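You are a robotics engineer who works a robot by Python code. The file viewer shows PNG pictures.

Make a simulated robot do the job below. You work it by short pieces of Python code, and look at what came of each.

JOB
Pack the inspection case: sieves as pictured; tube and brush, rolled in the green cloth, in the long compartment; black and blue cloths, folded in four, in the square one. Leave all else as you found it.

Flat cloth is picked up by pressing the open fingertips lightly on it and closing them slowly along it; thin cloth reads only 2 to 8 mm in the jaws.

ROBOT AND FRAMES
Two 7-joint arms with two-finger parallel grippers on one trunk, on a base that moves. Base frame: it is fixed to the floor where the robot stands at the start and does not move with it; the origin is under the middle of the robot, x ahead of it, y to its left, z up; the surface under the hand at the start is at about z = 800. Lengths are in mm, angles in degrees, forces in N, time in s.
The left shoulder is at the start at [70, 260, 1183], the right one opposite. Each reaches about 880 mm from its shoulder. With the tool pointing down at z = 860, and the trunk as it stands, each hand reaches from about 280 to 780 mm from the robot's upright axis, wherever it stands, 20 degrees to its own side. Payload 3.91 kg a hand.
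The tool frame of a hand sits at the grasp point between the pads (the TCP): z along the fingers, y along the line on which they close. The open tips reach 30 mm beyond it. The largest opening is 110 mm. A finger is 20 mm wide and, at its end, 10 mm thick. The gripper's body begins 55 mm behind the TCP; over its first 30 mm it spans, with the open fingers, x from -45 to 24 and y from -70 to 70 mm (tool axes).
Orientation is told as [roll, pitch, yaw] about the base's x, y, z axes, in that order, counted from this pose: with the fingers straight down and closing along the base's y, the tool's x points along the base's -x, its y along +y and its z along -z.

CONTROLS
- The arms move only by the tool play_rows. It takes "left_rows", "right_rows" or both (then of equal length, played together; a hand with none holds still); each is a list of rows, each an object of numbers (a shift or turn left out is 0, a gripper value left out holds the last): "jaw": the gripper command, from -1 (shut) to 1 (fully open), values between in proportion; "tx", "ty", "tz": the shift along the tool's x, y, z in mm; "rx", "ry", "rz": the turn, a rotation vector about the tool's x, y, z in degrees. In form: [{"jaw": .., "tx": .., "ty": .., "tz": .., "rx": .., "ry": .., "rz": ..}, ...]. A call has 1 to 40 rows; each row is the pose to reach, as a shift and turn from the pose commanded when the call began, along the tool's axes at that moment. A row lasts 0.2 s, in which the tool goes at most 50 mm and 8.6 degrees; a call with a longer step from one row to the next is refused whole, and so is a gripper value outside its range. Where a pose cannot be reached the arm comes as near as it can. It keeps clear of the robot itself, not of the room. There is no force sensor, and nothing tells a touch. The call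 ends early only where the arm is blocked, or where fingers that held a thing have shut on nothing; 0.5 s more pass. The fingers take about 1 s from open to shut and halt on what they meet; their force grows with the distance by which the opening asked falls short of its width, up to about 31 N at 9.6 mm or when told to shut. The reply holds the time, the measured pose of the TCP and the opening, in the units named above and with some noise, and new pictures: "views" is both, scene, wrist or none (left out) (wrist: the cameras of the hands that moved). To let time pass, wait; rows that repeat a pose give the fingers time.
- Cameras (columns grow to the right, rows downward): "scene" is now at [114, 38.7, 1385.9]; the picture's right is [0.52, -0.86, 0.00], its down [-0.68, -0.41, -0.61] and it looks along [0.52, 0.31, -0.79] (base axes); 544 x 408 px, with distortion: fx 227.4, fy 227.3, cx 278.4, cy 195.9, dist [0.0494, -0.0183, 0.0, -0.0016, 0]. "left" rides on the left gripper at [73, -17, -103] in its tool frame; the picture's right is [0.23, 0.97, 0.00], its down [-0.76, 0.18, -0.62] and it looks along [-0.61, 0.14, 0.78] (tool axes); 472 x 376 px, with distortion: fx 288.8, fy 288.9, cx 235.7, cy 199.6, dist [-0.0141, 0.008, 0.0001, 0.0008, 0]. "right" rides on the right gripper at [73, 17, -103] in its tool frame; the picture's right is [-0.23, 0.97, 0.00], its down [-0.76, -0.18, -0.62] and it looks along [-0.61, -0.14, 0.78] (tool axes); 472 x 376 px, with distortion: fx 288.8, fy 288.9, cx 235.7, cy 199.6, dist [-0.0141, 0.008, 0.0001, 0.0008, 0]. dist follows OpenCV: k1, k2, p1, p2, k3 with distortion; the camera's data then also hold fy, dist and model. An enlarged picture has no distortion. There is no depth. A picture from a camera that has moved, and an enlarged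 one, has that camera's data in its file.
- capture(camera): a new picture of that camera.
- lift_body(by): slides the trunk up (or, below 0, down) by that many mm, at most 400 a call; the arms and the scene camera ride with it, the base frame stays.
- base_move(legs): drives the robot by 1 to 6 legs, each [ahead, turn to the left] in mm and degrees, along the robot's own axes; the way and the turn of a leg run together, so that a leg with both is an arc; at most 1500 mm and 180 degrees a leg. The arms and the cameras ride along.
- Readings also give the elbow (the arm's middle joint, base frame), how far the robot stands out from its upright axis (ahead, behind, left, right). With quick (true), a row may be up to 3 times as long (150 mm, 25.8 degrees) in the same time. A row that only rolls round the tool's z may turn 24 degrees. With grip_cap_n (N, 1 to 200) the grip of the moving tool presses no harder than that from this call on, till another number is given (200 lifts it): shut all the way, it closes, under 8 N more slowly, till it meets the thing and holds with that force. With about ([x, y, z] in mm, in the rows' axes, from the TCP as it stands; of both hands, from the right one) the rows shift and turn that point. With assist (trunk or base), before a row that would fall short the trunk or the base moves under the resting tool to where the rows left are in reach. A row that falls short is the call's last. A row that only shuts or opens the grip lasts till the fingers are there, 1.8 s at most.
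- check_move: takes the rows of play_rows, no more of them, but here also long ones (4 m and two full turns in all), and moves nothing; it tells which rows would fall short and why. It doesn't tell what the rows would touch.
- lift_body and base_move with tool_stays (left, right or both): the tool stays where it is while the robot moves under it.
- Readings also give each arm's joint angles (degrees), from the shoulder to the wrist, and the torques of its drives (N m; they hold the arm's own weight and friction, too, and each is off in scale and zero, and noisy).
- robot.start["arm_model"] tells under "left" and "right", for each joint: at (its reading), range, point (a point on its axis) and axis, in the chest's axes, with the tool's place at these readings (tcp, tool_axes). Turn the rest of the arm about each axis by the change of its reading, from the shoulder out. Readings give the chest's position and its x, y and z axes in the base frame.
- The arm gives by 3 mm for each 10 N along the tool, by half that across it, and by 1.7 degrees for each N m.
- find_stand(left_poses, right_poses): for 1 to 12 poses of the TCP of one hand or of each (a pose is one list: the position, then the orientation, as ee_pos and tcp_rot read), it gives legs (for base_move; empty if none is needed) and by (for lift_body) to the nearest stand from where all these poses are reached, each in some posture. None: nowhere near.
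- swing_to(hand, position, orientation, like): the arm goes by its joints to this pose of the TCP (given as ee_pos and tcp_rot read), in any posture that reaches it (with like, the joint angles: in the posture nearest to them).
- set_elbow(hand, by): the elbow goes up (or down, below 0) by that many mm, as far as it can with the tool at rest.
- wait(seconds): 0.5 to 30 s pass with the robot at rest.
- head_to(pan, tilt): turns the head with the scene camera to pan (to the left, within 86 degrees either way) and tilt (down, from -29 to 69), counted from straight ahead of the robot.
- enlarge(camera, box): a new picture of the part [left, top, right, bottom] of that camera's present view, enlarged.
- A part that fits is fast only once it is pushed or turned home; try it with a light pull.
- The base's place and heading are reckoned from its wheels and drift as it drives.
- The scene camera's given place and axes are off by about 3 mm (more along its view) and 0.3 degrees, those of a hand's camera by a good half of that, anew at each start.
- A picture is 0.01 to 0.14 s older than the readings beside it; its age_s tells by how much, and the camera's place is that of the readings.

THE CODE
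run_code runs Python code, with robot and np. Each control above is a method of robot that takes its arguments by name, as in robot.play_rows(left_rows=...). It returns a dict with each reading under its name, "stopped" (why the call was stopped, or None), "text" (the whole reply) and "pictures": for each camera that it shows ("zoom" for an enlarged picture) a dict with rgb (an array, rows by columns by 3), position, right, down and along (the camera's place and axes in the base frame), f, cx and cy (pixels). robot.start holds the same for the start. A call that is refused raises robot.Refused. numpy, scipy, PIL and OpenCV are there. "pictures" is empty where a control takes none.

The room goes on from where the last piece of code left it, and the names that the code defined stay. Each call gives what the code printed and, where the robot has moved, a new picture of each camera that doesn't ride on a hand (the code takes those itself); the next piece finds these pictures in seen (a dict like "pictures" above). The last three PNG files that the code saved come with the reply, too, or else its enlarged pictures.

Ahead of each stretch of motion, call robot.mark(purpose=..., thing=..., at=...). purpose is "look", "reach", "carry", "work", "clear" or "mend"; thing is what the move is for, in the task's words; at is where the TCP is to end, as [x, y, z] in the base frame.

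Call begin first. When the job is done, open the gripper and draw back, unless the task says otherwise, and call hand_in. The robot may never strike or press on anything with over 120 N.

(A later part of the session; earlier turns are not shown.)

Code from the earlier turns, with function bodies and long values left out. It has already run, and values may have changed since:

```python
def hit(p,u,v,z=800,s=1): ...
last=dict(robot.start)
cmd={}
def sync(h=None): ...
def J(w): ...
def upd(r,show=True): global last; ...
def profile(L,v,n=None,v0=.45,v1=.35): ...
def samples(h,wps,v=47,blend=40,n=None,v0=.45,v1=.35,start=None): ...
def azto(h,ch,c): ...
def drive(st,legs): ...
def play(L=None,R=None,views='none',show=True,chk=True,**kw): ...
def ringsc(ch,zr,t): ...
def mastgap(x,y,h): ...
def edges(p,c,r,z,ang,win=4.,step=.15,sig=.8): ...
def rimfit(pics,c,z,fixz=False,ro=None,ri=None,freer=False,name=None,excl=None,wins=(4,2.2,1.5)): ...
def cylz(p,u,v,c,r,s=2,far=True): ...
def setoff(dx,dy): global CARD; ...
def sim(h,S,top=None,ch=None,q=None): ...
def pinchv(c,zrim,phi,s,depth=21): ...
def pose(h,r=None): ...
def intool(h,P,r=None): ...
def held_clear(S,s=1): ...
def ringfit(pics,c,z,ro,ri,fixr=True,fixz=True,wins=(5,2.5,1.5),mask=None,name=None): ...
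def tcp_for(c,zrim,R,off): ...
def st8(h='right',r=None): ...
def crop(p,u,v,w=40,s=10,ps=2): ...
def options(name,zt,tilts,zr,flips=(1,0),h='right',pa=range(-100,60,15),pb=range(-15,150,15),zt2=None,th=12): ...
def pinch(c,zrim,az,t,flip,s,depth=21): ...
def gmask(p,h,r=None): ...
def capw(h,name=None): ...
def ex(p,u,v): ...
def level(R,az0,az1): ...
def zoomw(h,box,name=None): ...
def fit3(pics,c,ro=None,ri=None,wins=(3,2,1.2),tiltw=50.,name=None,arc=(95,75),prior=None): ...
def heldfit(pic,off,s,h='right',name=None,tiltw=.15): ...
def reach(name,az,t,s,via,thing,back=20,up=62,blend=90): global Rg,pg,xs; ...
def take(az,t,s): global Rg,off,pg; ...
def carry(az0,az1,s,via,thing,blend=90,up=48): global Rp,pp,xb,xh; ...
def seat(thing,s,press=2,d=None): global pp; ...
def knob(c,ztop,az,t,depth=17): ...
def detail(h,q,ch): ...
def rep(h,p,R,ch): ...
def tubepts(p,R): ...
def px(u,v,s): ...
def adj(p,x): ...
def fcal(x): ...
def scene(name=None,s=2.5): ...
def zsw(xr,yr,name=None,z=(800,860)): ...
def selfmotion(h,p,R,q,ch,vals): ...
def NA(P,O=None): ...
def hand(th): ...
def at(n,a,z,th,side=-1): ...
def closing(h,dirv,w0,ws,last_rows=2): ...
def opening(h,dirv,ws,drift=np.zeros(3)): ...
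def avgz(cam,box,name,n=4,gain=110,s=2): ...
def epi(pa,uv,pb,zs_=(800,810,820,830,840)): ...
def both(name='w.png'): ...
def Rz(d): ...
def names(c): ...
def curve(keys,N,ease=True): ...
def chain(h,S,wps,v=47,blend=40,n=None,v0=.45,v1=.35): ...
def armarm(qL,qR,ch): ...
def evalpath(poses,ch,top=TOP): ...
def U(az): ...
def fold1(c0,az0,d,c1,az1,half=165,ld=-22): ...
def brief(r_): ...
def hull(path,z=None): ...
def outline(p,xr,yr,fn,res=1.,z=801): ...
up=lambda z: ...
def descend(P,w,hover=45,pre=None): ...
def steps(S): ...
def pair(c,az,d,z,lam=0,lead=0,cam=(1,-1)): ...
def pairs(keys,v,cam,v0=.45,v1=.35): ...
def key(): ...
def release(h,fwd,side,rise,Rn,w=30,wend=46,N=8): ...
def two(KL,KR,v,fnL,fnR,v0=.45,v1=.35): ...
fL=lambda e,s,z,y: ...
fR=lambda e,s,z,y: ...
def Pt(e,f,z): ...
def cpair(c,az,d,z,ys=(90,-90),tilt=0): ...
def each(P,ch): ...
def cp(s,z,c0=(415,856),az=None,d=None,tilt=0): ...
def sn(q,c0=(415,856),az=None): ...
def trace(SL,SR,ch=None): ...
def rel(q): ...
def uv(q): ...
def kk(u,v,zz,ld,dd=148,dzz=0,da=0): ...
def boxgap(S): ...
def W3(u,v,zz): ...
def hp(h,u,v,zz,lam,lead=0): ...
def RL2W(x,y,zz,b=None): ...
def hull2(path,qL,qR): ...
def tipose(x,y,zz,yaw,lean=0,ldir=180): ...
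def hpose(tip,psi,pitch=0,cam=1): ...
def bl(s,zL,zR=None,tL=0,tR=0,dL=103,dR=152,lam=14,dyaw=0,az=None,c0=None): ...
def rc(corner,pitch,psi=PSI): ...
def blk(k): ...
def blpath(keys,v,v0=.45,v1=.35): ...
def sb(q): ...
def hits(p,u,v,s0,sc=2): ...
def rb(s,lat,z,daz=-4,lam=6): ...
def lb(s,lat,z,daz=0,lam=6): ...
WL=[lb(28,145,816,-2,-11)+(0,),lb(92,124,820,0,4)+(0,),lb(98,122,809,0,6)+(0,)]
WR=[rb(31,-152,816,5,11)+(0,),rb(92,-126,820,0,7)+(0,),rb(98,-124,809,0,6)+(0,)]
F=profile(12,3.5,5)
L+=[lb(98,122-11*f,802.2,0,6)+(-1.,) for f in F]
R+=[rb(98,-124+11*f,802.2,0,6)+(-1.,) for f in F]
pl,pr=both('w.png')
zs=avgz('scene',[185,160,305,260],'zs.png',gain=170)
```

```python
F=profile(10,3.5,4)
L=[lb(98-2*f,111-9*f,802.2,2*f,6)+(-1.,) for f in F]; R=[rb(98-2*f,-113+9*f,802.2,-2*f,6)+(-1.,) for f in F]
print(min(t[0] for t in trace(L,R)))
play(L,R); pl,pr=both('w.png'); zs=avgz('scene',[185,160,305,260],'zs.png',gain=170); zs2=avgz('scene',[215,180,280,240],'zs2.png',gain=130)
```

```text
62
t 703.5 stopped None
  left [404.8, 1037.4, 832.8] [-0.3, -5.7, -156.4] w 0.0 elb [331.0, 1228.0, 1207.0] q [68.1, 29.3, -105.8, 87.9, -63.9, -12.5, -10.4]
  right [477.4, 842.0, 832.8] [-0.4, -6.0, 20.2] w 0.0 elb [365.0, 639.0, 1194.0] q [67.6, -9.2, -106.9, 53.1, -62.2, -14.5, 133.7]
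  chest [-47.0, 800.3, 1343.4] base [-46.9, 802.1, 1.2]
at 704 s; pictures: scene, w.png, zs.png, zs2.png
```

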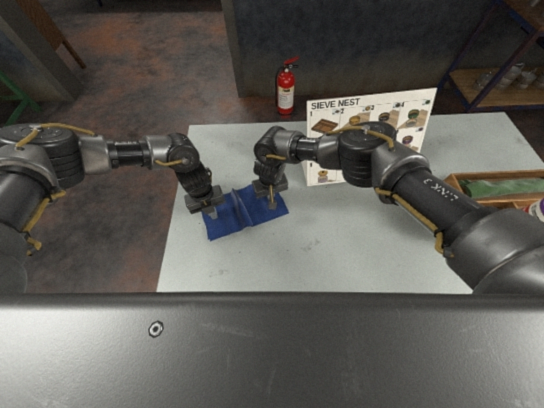

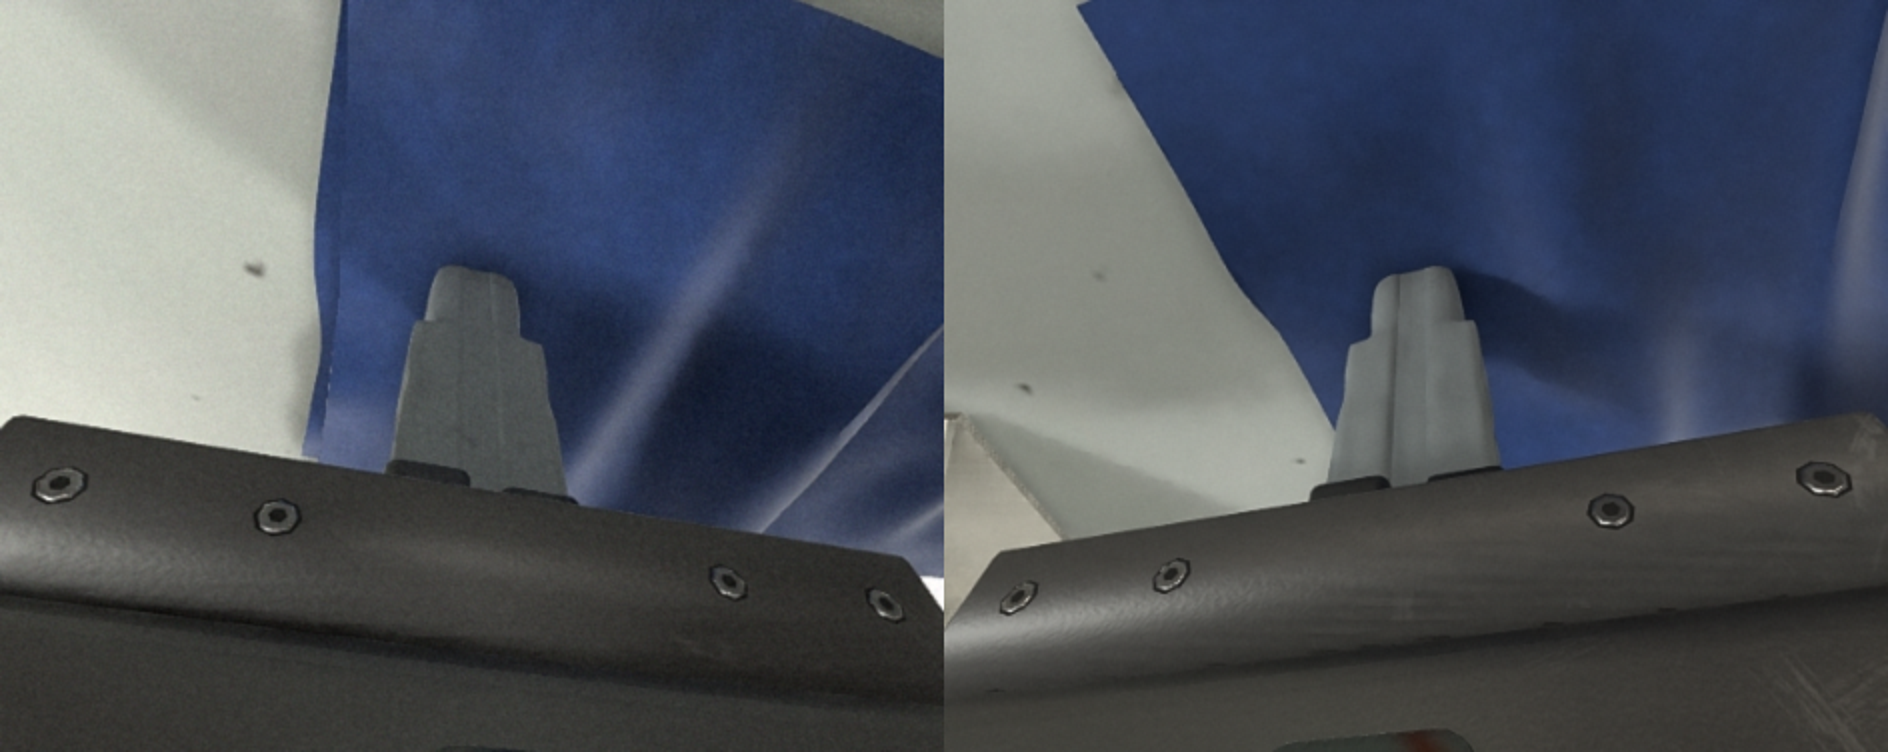

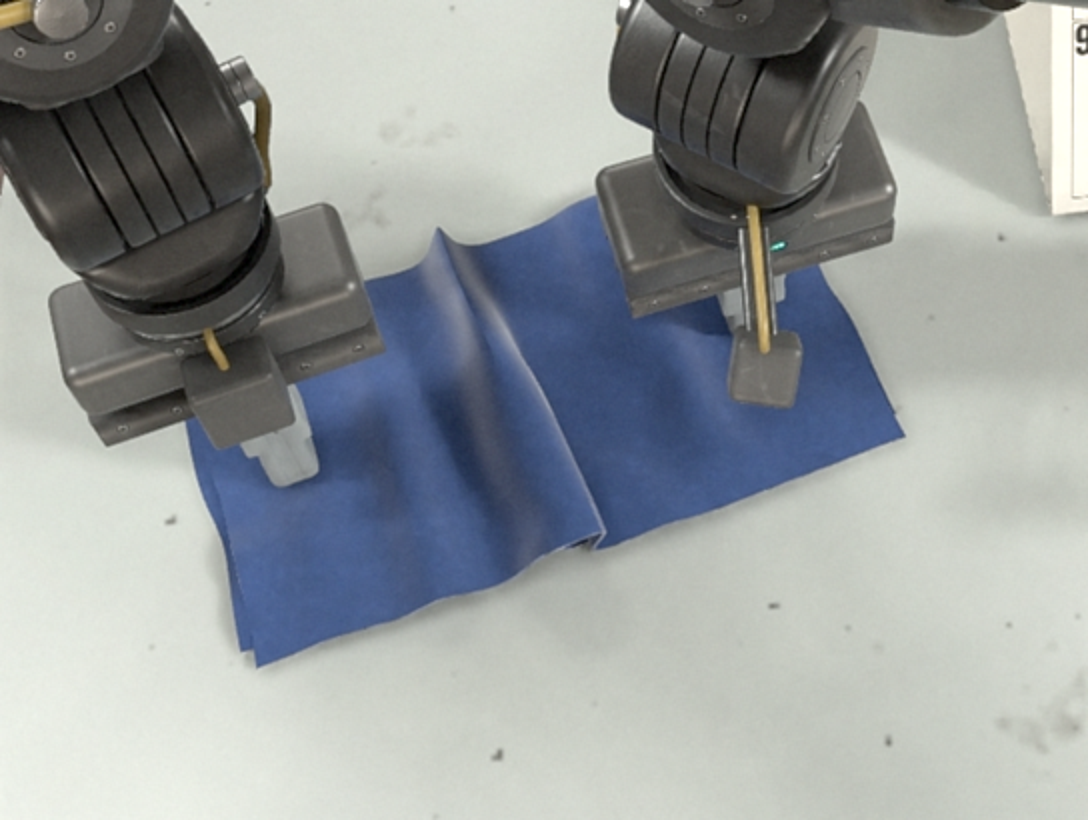

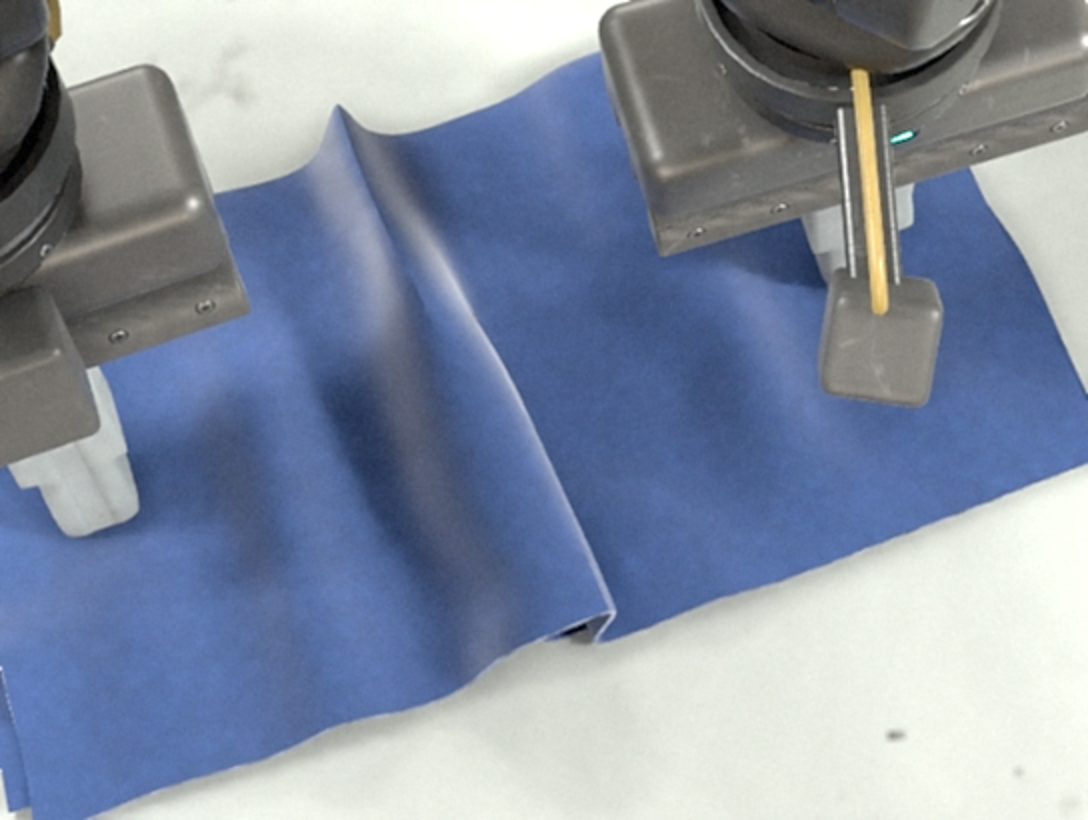

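```python
for nm,uv_,z in [('topL',(257,667),802),('lowL',(240,650),802),('topR',(904,436),802),('ridge open',(603,531),822),('footR',(597,549),803),('footL',(490,586),804),('ridge fold',(439,228),826),('ffL',(410,269),805),('ffR',(475,246),805)]: print(nm, sb(hit(zs,*uv_,z,2)))
robot.mark(purpose='reach',thing='blue cloth',at=rb(29,-3,812,2,8)[0].round().tolist())
WL=[lb(97,102,822,2,6)+(0,),lb(150,80,846,2,8)+(30,),lb(160,3,846,2,8)+(52,),lb(158,3,828,2,8)+(52,)]
WR=[rb(95,-104,822,-2,6)+(0,),rb(36,-80,846,0,8)+(25,),rb(28,-3,846,2,8)+(42,),rb(29,-3,828,2,8)+(42,)]
L=samples('left',WL,v=26,blend=16,v1=.3); R=samples('right',WR,n=len(L),blend=16,v1=.3)
print(len(L),sim('right',R),sim('left',L),[t[0] for t in trace(L,R)])
```

```text
topL [  8. 139. 802.]
lowL [ 18. 144. 802.]
topR [  14. -146.  802.]
ridge open [  8.  -9. 822.]
footR [  9.  -5. 803.]
footL [  8.  41. 804.]
ridge fold [171.  17. 826.]
ffL [168.  35. 805.]
ffR [170.   4. 805.]
9 {'card': 98, 'low': 46, 'chest': 171, 'margin': 9, 'err': np.float64(0.2), 'q': [66, -14, -105, 70, -69, -25, 150]} {'card': 202, 'low': 45, 'chest': 279, 'margin': 15, 'err': np.float64(0.2), 'q': [73, 12, -106, 59, -67, 3, -19]} [62, 56, 40, 51, 58, 62, 66, 62, 61]
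at 704 s; pictures: none, as the robot has not moved
```

```python
play(L,R); pl,pr=both('w.png')
```

```text
t 705.8 stopped None
  left [500.2, 968.0, 856.6] [-0.1, -8.4, -156.2] w 51.1 elb [374.0, 1119.0, 1224.0] q [72.9, 11.9, -106.5, 59.3, -67.2, 3.4, -18.7]
  right [376.5, 910.8, 856.6] [0.1, -7.9, 23.8] w 41.4 elb [354.0, 673.0, 1194.0] q [66.9, -14.5, -106.4, 70.3, -68.6, -24.5, 151.3]
  chest [-45.9, 800.4, 1342.9] base [-46.9, 802.1, 1.2]
at 706 s; pictures: scene, w.png
```

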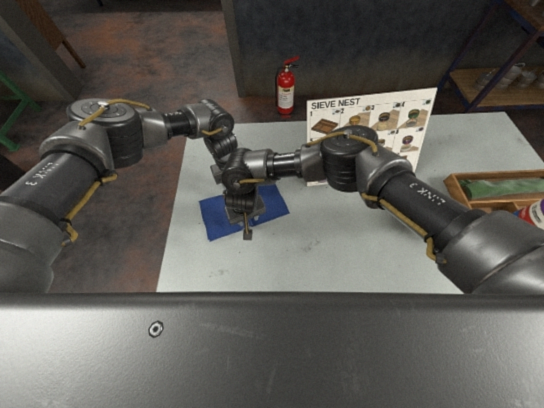

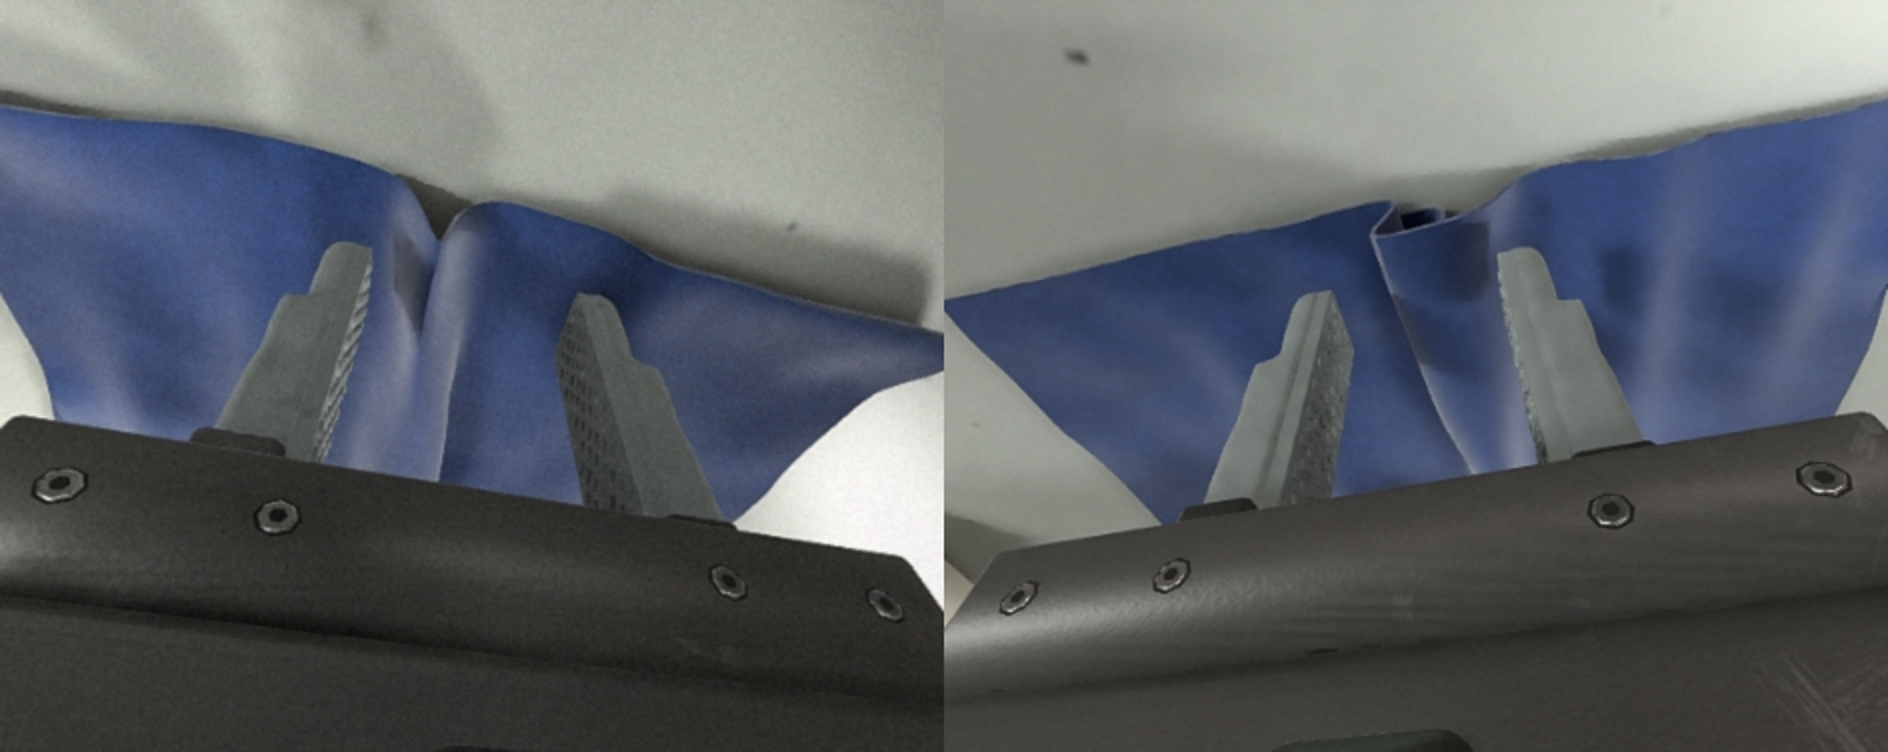

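```python
zr=avgz('right',[195,65,315,160],'zr.png',gain=130); zl=avgz('left',[165,70,285,165],'zl.png',gain=130)
```

```text
at 706 s; pictures: zr.png, zl.png
```

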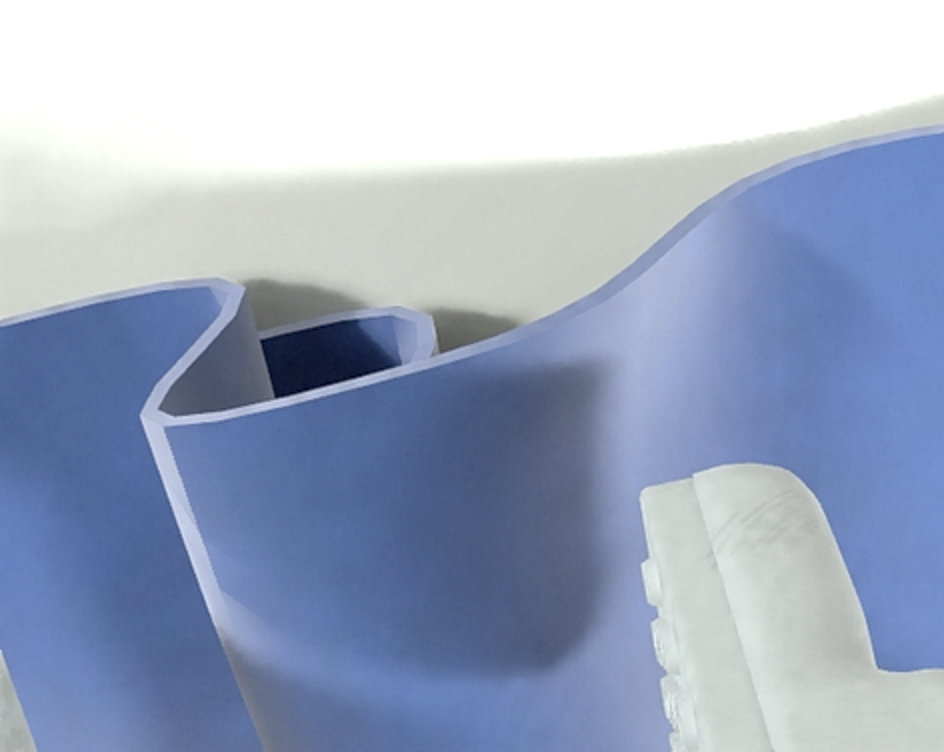

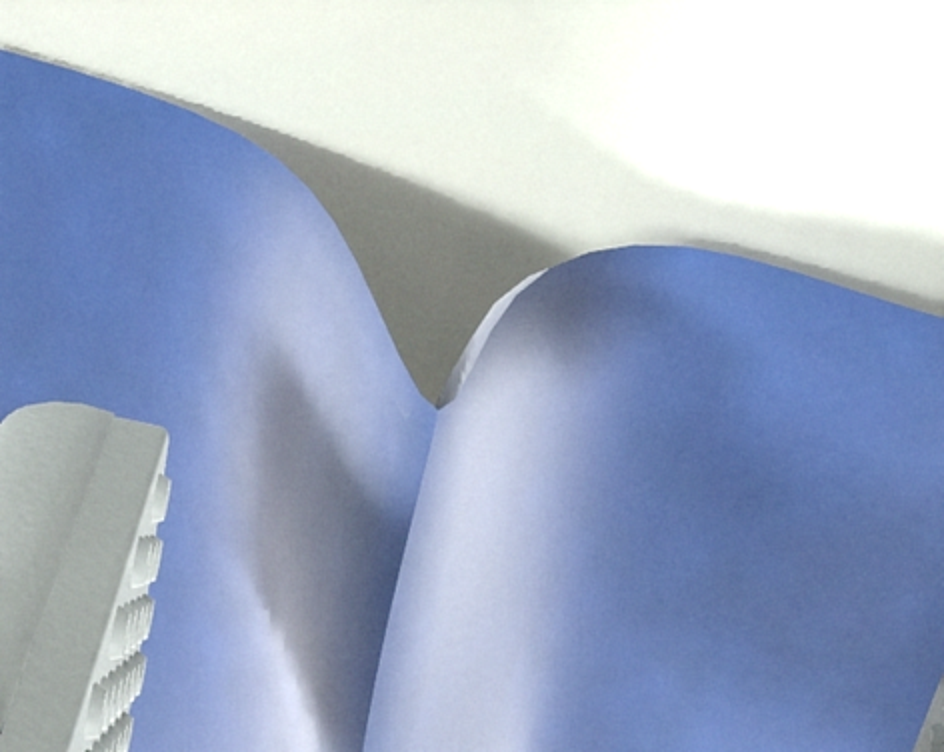

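```python
for nm,uv_ in [('top footR',(230,283)),('top crest',(145,415)),('top a',(430,362)),('top b',(600,295)),('top c',(750,180)),('top d',(930,130)),('low edge',(300,322)),('low footR',(410,310)),('low up',(432,345))]:
    print(nm,sb(hit(zr,*uv_,802,2)),[hits(zr,*uv_,s0) for s0 in (9,15)])
for nm,uv_ in [('footL',(200,110)),('a',(300,175)),('crest',(438,408)),('b',(520,280)),('footR',(650,245))]:
    print(nm,sb(hit(zl,*uv_,804,2)),[hits(zl,*uv_,s0) for s0 in (166,170)])
```

```text
top footR [ 11.  -5. 802.] [array([  9.,  -4., 807.]), array([ 15.,  -5., 795.])]
top crest [ 20. -13. 802.] [array([  9., -10., 822.]), array([ 15., -11., 811.])]
top a [ 20.   8. 802.] [array([  9.,   8., 822.]), array([ 15.,   8., 811.])]
top b [ 18.  20. 802.] [array([  9.,  19., 818.]), array([ 15.,  20., 807.])]
top c [ 12.  31. 802.] [array([  9.,  30., 807.]), array([ 15.,  32., 795.])]
top d [ 11.  43. 802.] [array([  9.,  42., 805.]), array([ 15.,  45., 793.])]
low edge [ 15.  -0. 802.] [array([  9.,   1., 814.]), array([ 15.,  -0., 803.])]
low footR [ 16.   7. 802.] [array([  9.,   8., 815.]), array([ 15.,   7., 804.])]
low up [ 19.   8. 802.] [array([  9.,   9., 820.]), array([ 15.,   8., 809.])]
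footL [174.  32. 804.] [array([166.,  33., 787.]), array([170.,  33., 795.])]
a [172.  25. 804.] [array([166.,  25., 793.]), array([170.,  25., 800.])]
crest [157.  12. 804.] [array([166.,  13., 818.]), array([170.,  14., 825.])]
b [169.   9. 804.] [array([166.,   9., 799.]), array([170.,   9., 807.])]
footR [173.   1. 804.] [array([166.,  -1., 789.]), array([170.,   0., 797.])]
at 706 s; pictures: none, as the robot has not moved
```

```python
robot.mark(purpose='reach',thing='blue cloth',at=rb(27,3,802.5,2,8)[0].round().tolist())
L=[];R=[]
for z,w in ((826,48),(820,53),(813,53),(807,53),(802.7,53),(802.7,53)):
    R.append(rb(27,1 if z>824 else 3,z,2,8)+(J(w),)); L.append(lb(159,4,z,2,8)+(J(53),))
for w in (50,46,42,38,34,30,26):
    R.append(rb(27,3,802.7,2,8)+(J(w),)); L.append(lb(159,4,802.7,2,8)+(J(w),))
play(L,R); st8('right'); st8('left'); zr=avgz('right',[175,100,305,210],'zr.png',gain=130); zl=avgz('left',[170,100,300,210],'zl.png',gain=130)
```

```text
t 724.6 stopped None
  left [501.1, 969.2, 833.0] [0.0, -8.0, -156.4] w 25.5 elb [370.0, 1108.0, 1209.0] q [70.7, 10.2, -107.9, 54.3, -64.9, 3.9, -21.5]
  right [371.6, 915.7, 833.4] [0.1, -7.7, 23.8] w 23.7 elb [343.0, 680.0, 1179.0] q [64.2, -15.7, -107.9, 65.8, -65.8, -24.9, 148.1]
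  chest [-46.9, 800.3, 1342.9] base [-46.9, 802.1, 1.2]
  cmd [372.6 916.1 832.4] meas-cmd [-1.  -0.4  1. ] rot err [-0.   0.3 -0.1] w 23.7 tq [17.11, -5.4, 3.4, -0.88, -0.13, 0.09, -0.06]
  cmd [502.3 969.7 832.4] meas-cmd [-1.2 -0.5  0.6] rot err [-0.   0.  -0.3] w 25.5 tq [17.87, 0.44, 3.11, -0.15, -0.1, -0.27, 0.11]
at 725 s; pictures: scene, zr.png, zl.png
```

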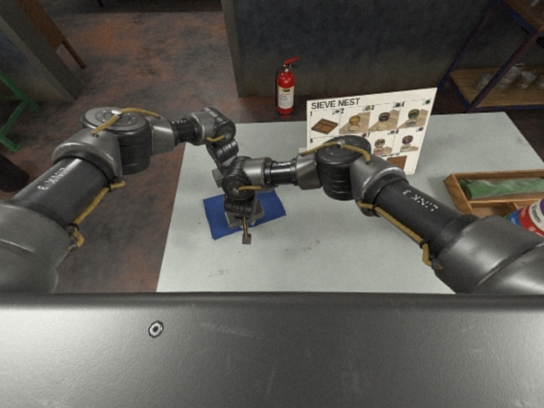

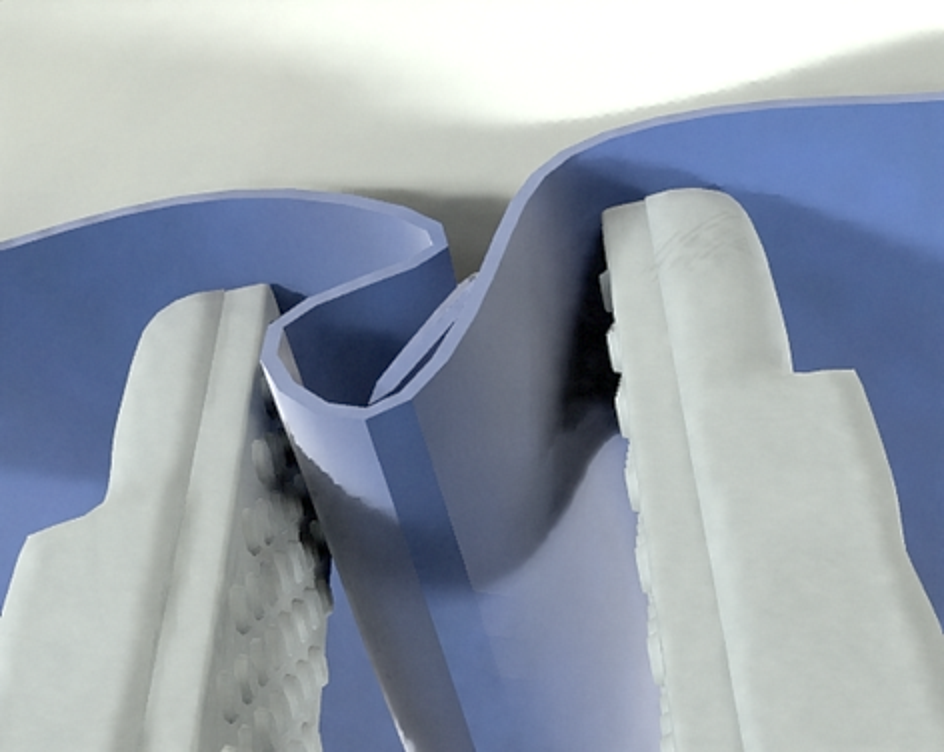

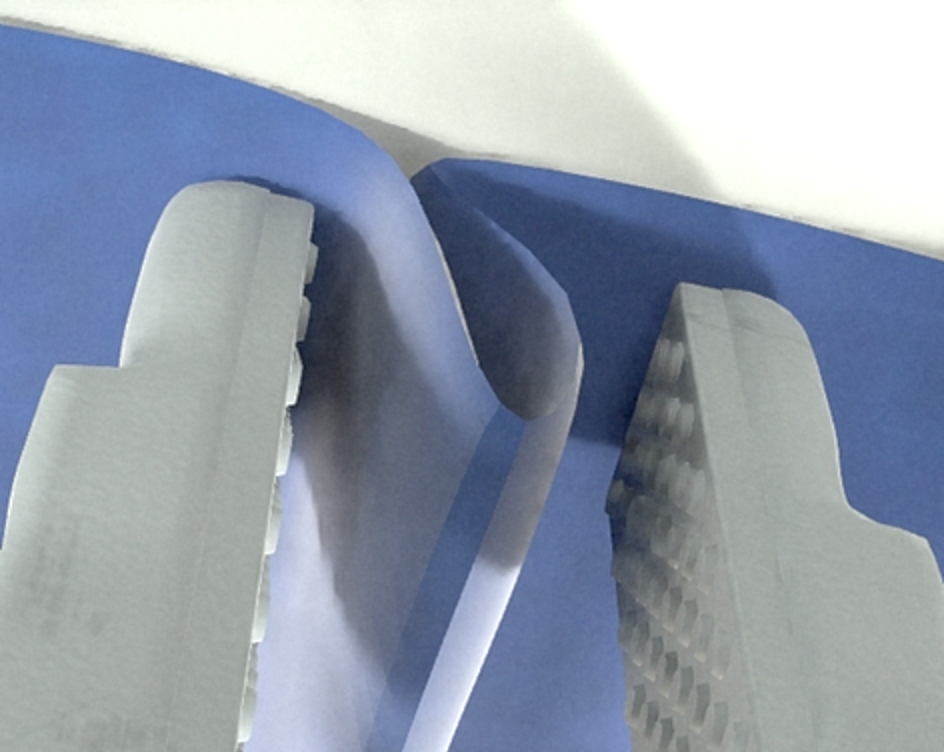

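```python
L=[];R=[]
for w,z,la in ((23,804.5,3.5),(20,806,4.5),(17,807.5,5.5),(14,809,6),(11,810,6.5),(7,810.5,7),(0,810.5,7),(0,810.5,7)):
    R.append(rb(26,la,z,2,8)+(J(w),)); L.append(lb(159,la+1,z-1,2,8)+(J(w),))
play(L,R); zr=avgz('right',[175,100,305,210],'zr.png',gain=130); zl=avgz('left',[170,100,300,210],'zl.png',gain=130)
```

```text
t 731.5 stopped None
  left [499.6, 972.8, 837.9] [-0.1, -8.0, -156.4] w 7.0 elb [370.0, 1116.0, 1213.0] q [71.2, 11.4, -107.4, 56.5, -65.3, 3.2, -20.7]
  right [369.8, 919.0, 840.5] [0.0, -7.8, 23.8] w 5.5 elb [344.0, 682.0, 1182.0] q [64.6, -16.1, -107.2, 66.7, -67.1, -25.2, 149.3]
  chest [-46.1, 800.4, 1342.9] base [-46.9, 802.1, 1.2]
at 732 s; pictures: scene, zr.png, zl.png
```

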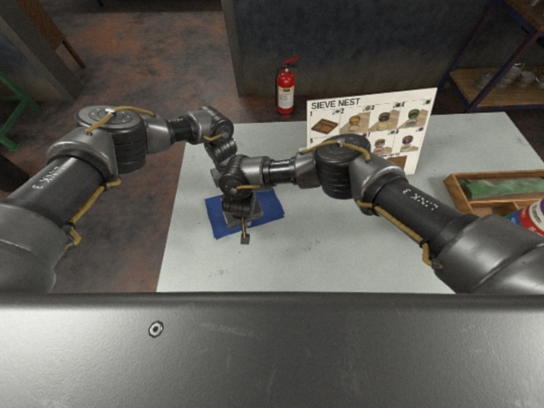

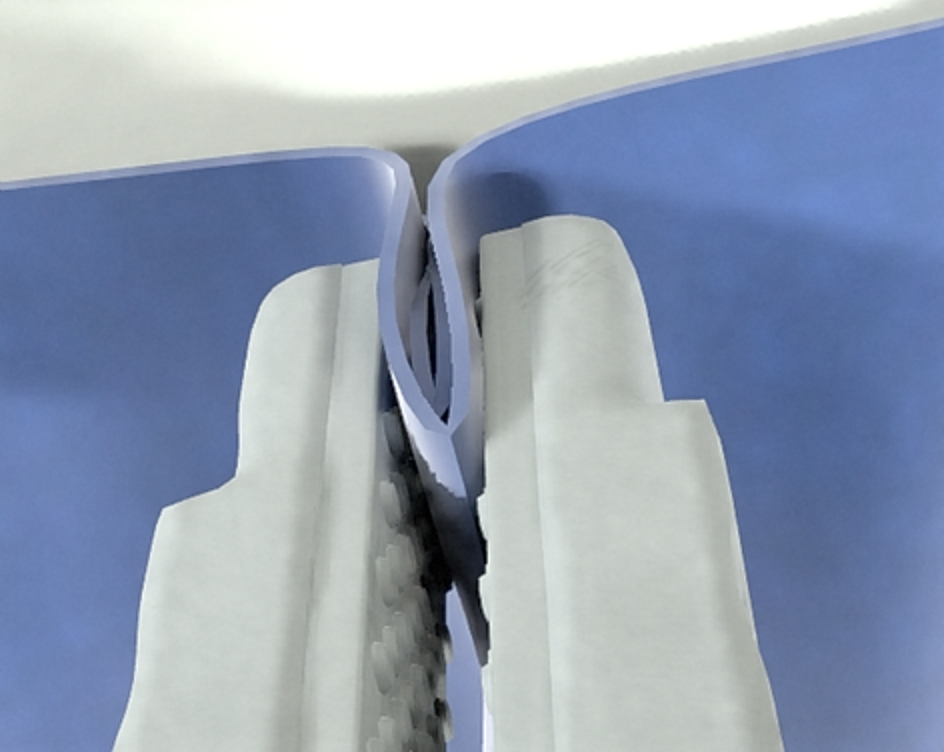

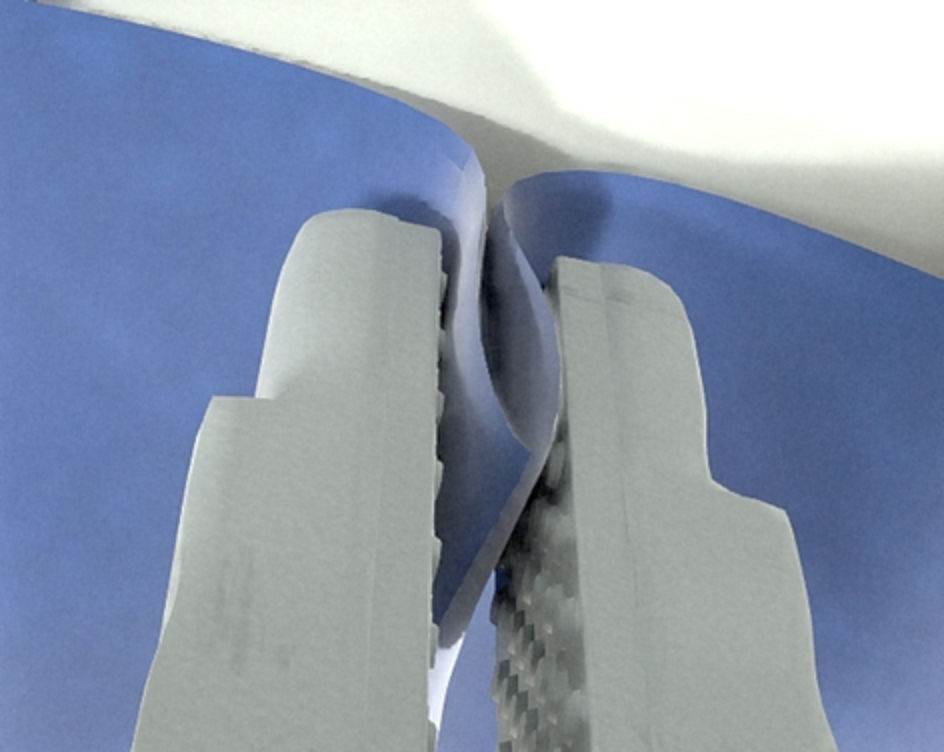

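```python
k0=key(); print(k0); c=k0[0]
robot.mark(purpose='carry',thing='blue cloth',at=(cmd['right'][0]+up(140)).round().tolist())
K=[(c[0],c[1],k0[1]+1,k0[2],809.5,8,8,0,1),(c[0],c[1],k0[1]+2,k0[2],850,7,7,0,1),(c[0]-3,c[1]-3,k0[1]+3,k0[2],905,6,6,0,1),(c[0]-10,c[1]-10,k0[1]+6,k0[2],955,6,6,0,1)]
L,R=pairs(K,20,(1,-1),v0=.25)
T=trace(L,R); print(len(L),[t[0] for t in T],T[-1])
play(L,R); pl,pr=both('w.png'); zs=avgz('scene',[175,140,305,260],'zs.png',gain=170)
```

```text
(array([435.5, 946.5,   0. ]), np.float64(22.35233656112779), np.float64(133.00375934536586), np.float64(809.5), np.float64(1.0))
10 [62, 62, 61, 60, 58, 58, 58, 61, 61, 61] (61, np.float64(0.1), np.float64(0.1), [84, 20, -98, 83, -79, 1, 0], [81, -13, -98, 89, -82, -14, 164])
t 734.1 stopped None
  left [486.4, 969.0, 983.5] [-0.1, -6.4, -151.6] w 6.7 elb [384.0, 1163.0, 1331.0] q [89.8, 18.5, -110.5, 85.4, -69.2, 7.8, 4.3]
  right [364.8, 902.5, 984.7] [0.2, -5.9, 28.3] w 5.2 elb [387.0, 667.0, 1309.0] q [85.9, -13.5, -104.8, 90.4, -74.6, -9.8, 166.7]
  chest [-45.6, 800.5, 1342.4] base [-46.9, 802.1, 1.2]
at 735 s; pictures: scene, w.png, zs.png
```

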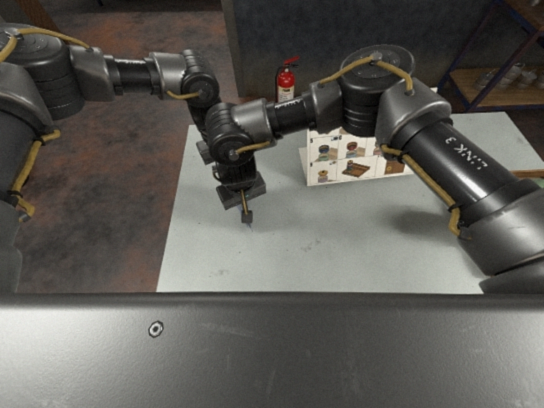

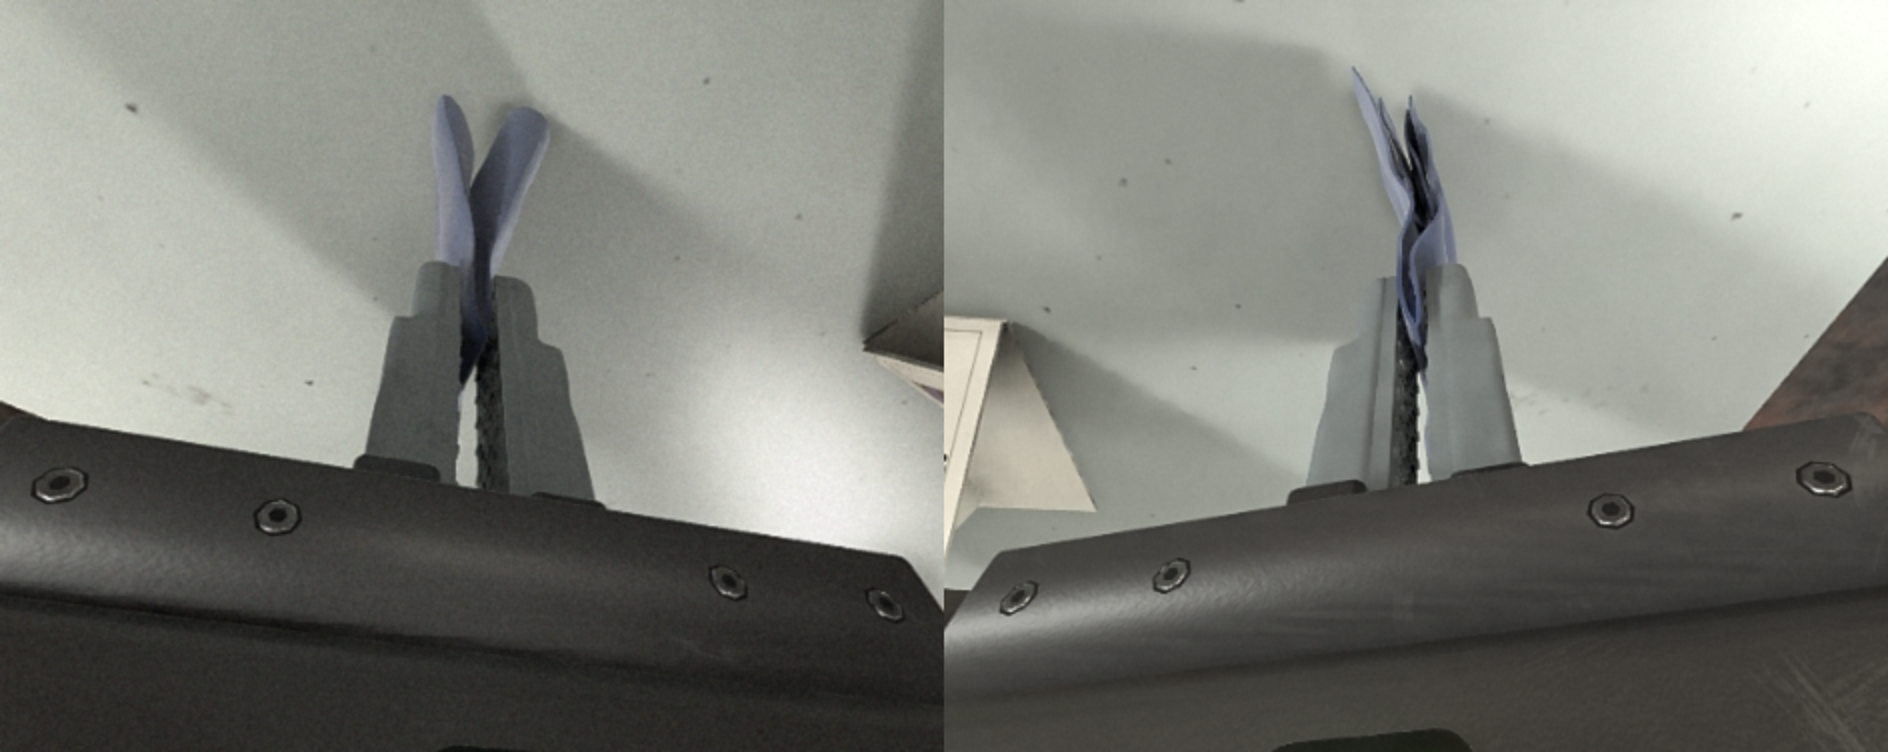

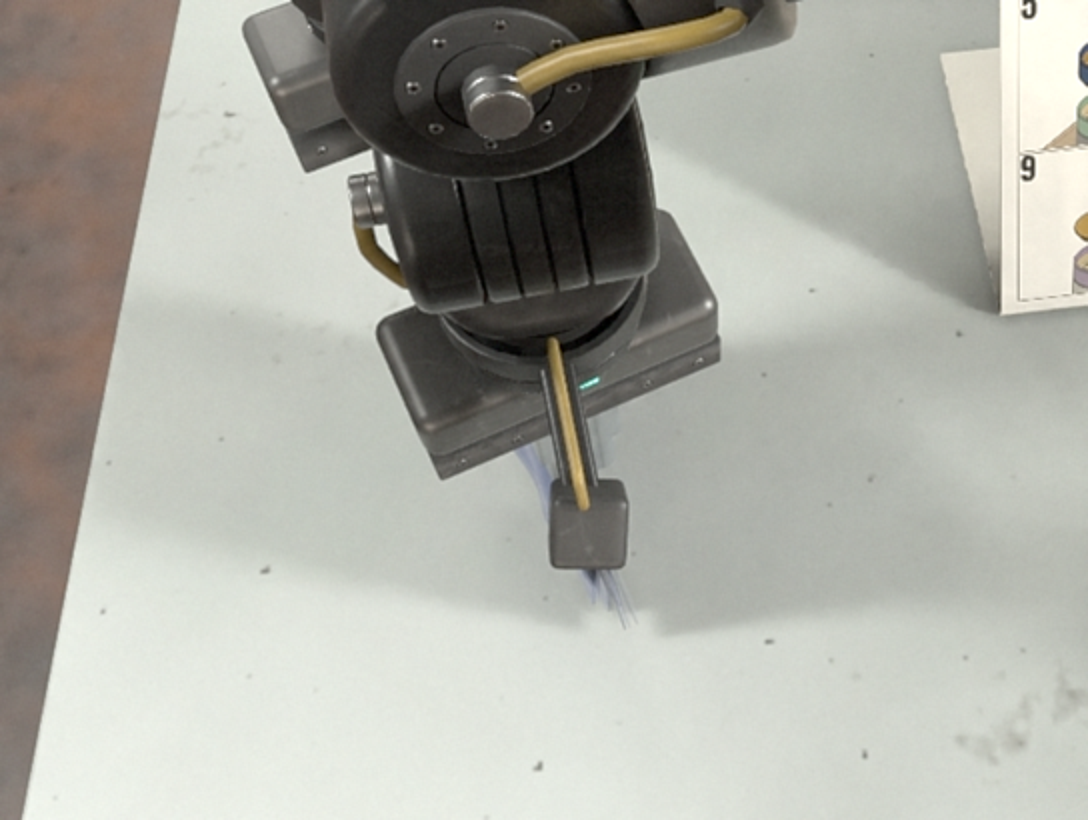

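```python
k0=key(); c=k0[0]; print(k0)
K=[(c[0],c[1],k0[1],k0[2],955,6,6,0,1),(395,905,45,k0[2],1000,6,6,0,1),(356,863.5,63.2,k0[2],1045,6,6,0,1)]
L,R=pairs(K,30,(1,-1),v0=.3,v1=.25)
T=trace(L,R); print(len(L),[t[0] for t in T],[t[4][6] for t in T],T[-1])
b=last['robot x, y, heading']
path=drive(b,[[-77,0],[0,-74.4],[525,0],[58,13.4]])
print(hull2(path,np.array(T[-1][3],float),np.array(T[-1][4],float)))
```

```text
(array([425.5, 936.5,   0. ]), np.float64(28.352336561127775), np.float64(133.00375934536584), np.float64(955.0), np.float64(1.0))
10 [61, 61, 61, 61, 61, 61, 61, 61, 61, 61] [166, 165, 163, 161, 158, 155, 152, 150, 149, 148] (61, np.float64(0.1), np.float64(0.0), [95, 22, -98, 117, -77, 4, 67], [97, 2, -98, 122, -77, -4, 148])
  -> -124 800 1
  -> -124 800 -73
  -> 28 298 -73
  -> 51 245 -60
{'lcard': 293, 'lstack': 103, 'lstackH': 70, 'llow': 276, 'lchest': 225, 'rcard': 299, 'rstack': 167, 'rstackH': 111, 'rlow': 99, 'rchest': 154, 'mast': 61}
at 735 s; pictures: none, as the robot has not moved
```

```python
robot.mark(purpose='carry',thing='blue cloth',at=[300,-120,1075])
play(L,R)
r=robot.base_move(legs=[[-80,0],[0,-74.8]]); upd(r); sync(); print(r['text'][:300])
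ps=scene('s.png',2.5)
```

```text
t 737.7 stopped None
  left [387.5, 925.4, 1074.0] [-0.2, -6.1, -116.8] w 6.7 elb [376.0, 1178.0, 1395.0] q [99.4, 21.0, -104.7, 117.1, -70.4, 5.3, 67.6]
  right [325.1, 801.3, 1075.6] [0.1, -5.9, 63.2] w 5.2 elb [401.0, 573.0, 1416.0] q [102.2, 1.1, -104.9, 122.5, -68.0, -2.3, 148.3]
  chest [-45.7, 800.6, 1343.0] base [-46.9, 802.1, 1.2]
t 742.1 stopped None
  left [106.3, 413.7, 1073.6] [-0.3, -6.3, 168.2] w 4.4 elb [346.0, 492.0, 1394.0] q [99.3, 21.0, -104.7, 117.0, -70.4, 5.4, 67.0]
  right [-30.0, 440.6, 1074.6] [0.1, -5.8, -11.7] w 4.8 elb [-231.0, 306.0, 1415.0] q [102.1, 1.1, -105.0, 122.4, -68.0, -2.4, 148.5]
  chest [-128.7, 798.4, 1343.0] base [-130.6, 796.6, -73.2]
time: 742.1
left_ee_pos: [106.3, 413.7, 1073.6]
left_tcp_rot: [-0.3, -6.3, 168.2]
left_width: 4.4
left_joint angles: [99.3, 21.0, -104.7, 117.0, -70.4, 5.4, 67.0]
left_joint torques: [16.41, 0.02, 5.76, -0.14, 0.17, -0.12, 0.03]
left_elbow: [346.0, 492.0, 1394.0]
right_ee_pos: [-30.0, 440.6, 1074.6]
at 742 s; pictures: scene, s.png
```

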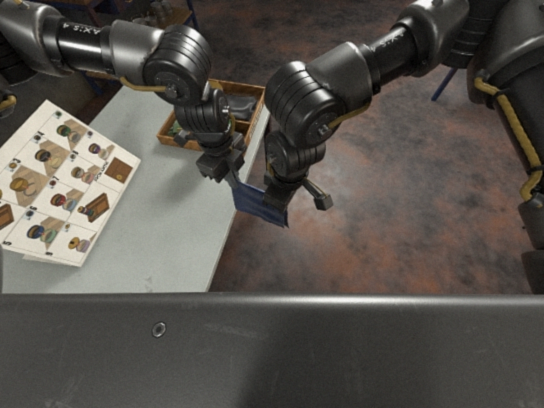

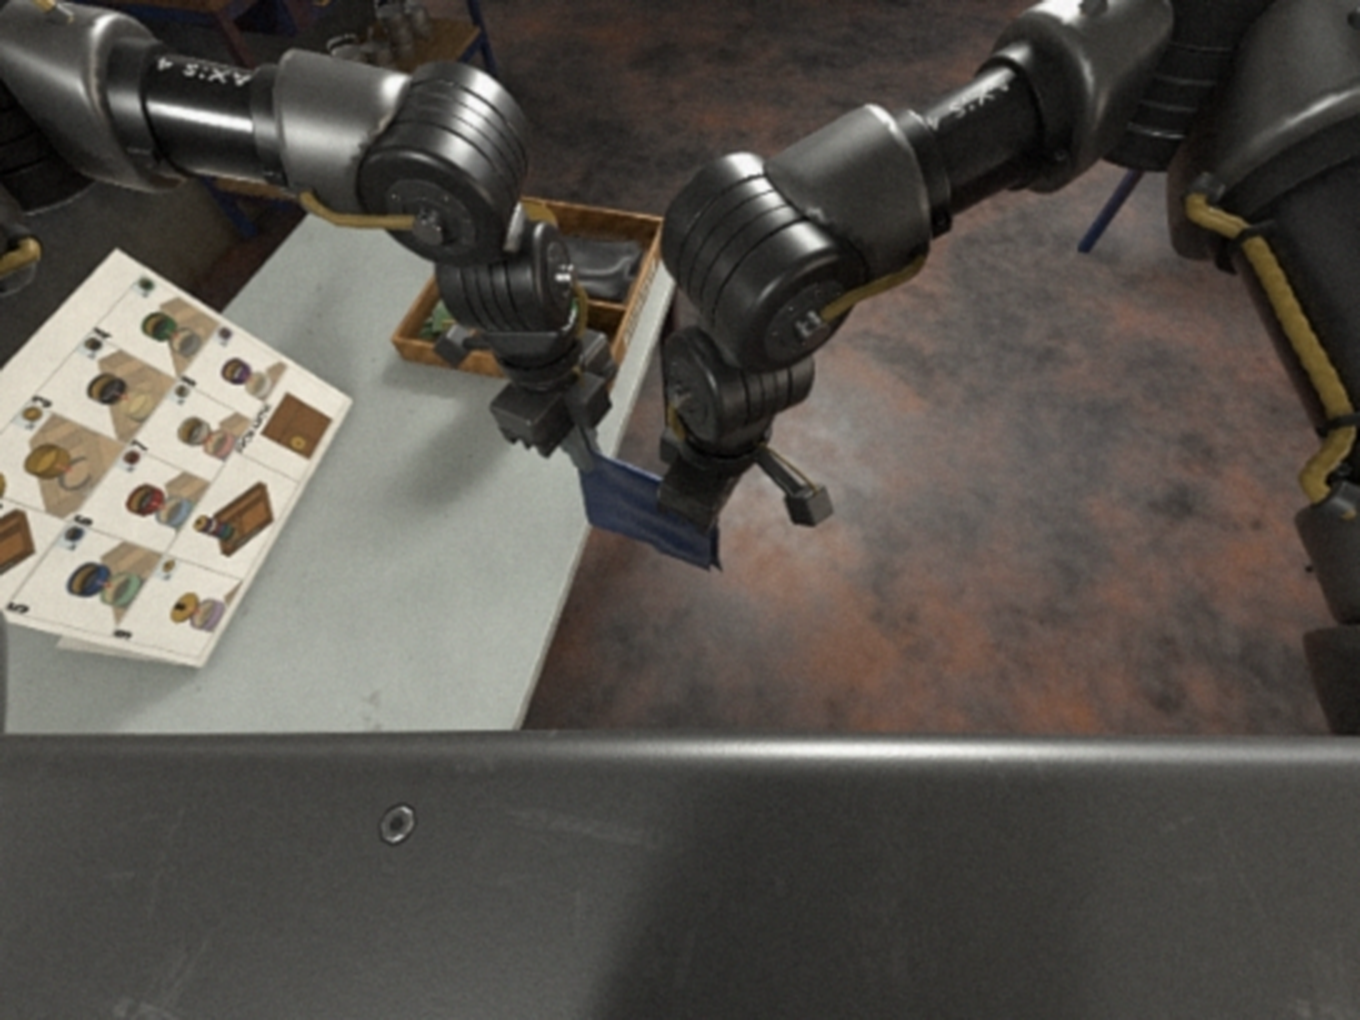

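```python
pl,pr=both('w.png'); zc=avgz('scene',[145,70,280,160],'zc.png',gain=170); zb=avgz('scene',[215,165,305,240],'zb.png',gain=110)
```

```text
at 743 s; pictures: w.png, zc.png, zb.png
```

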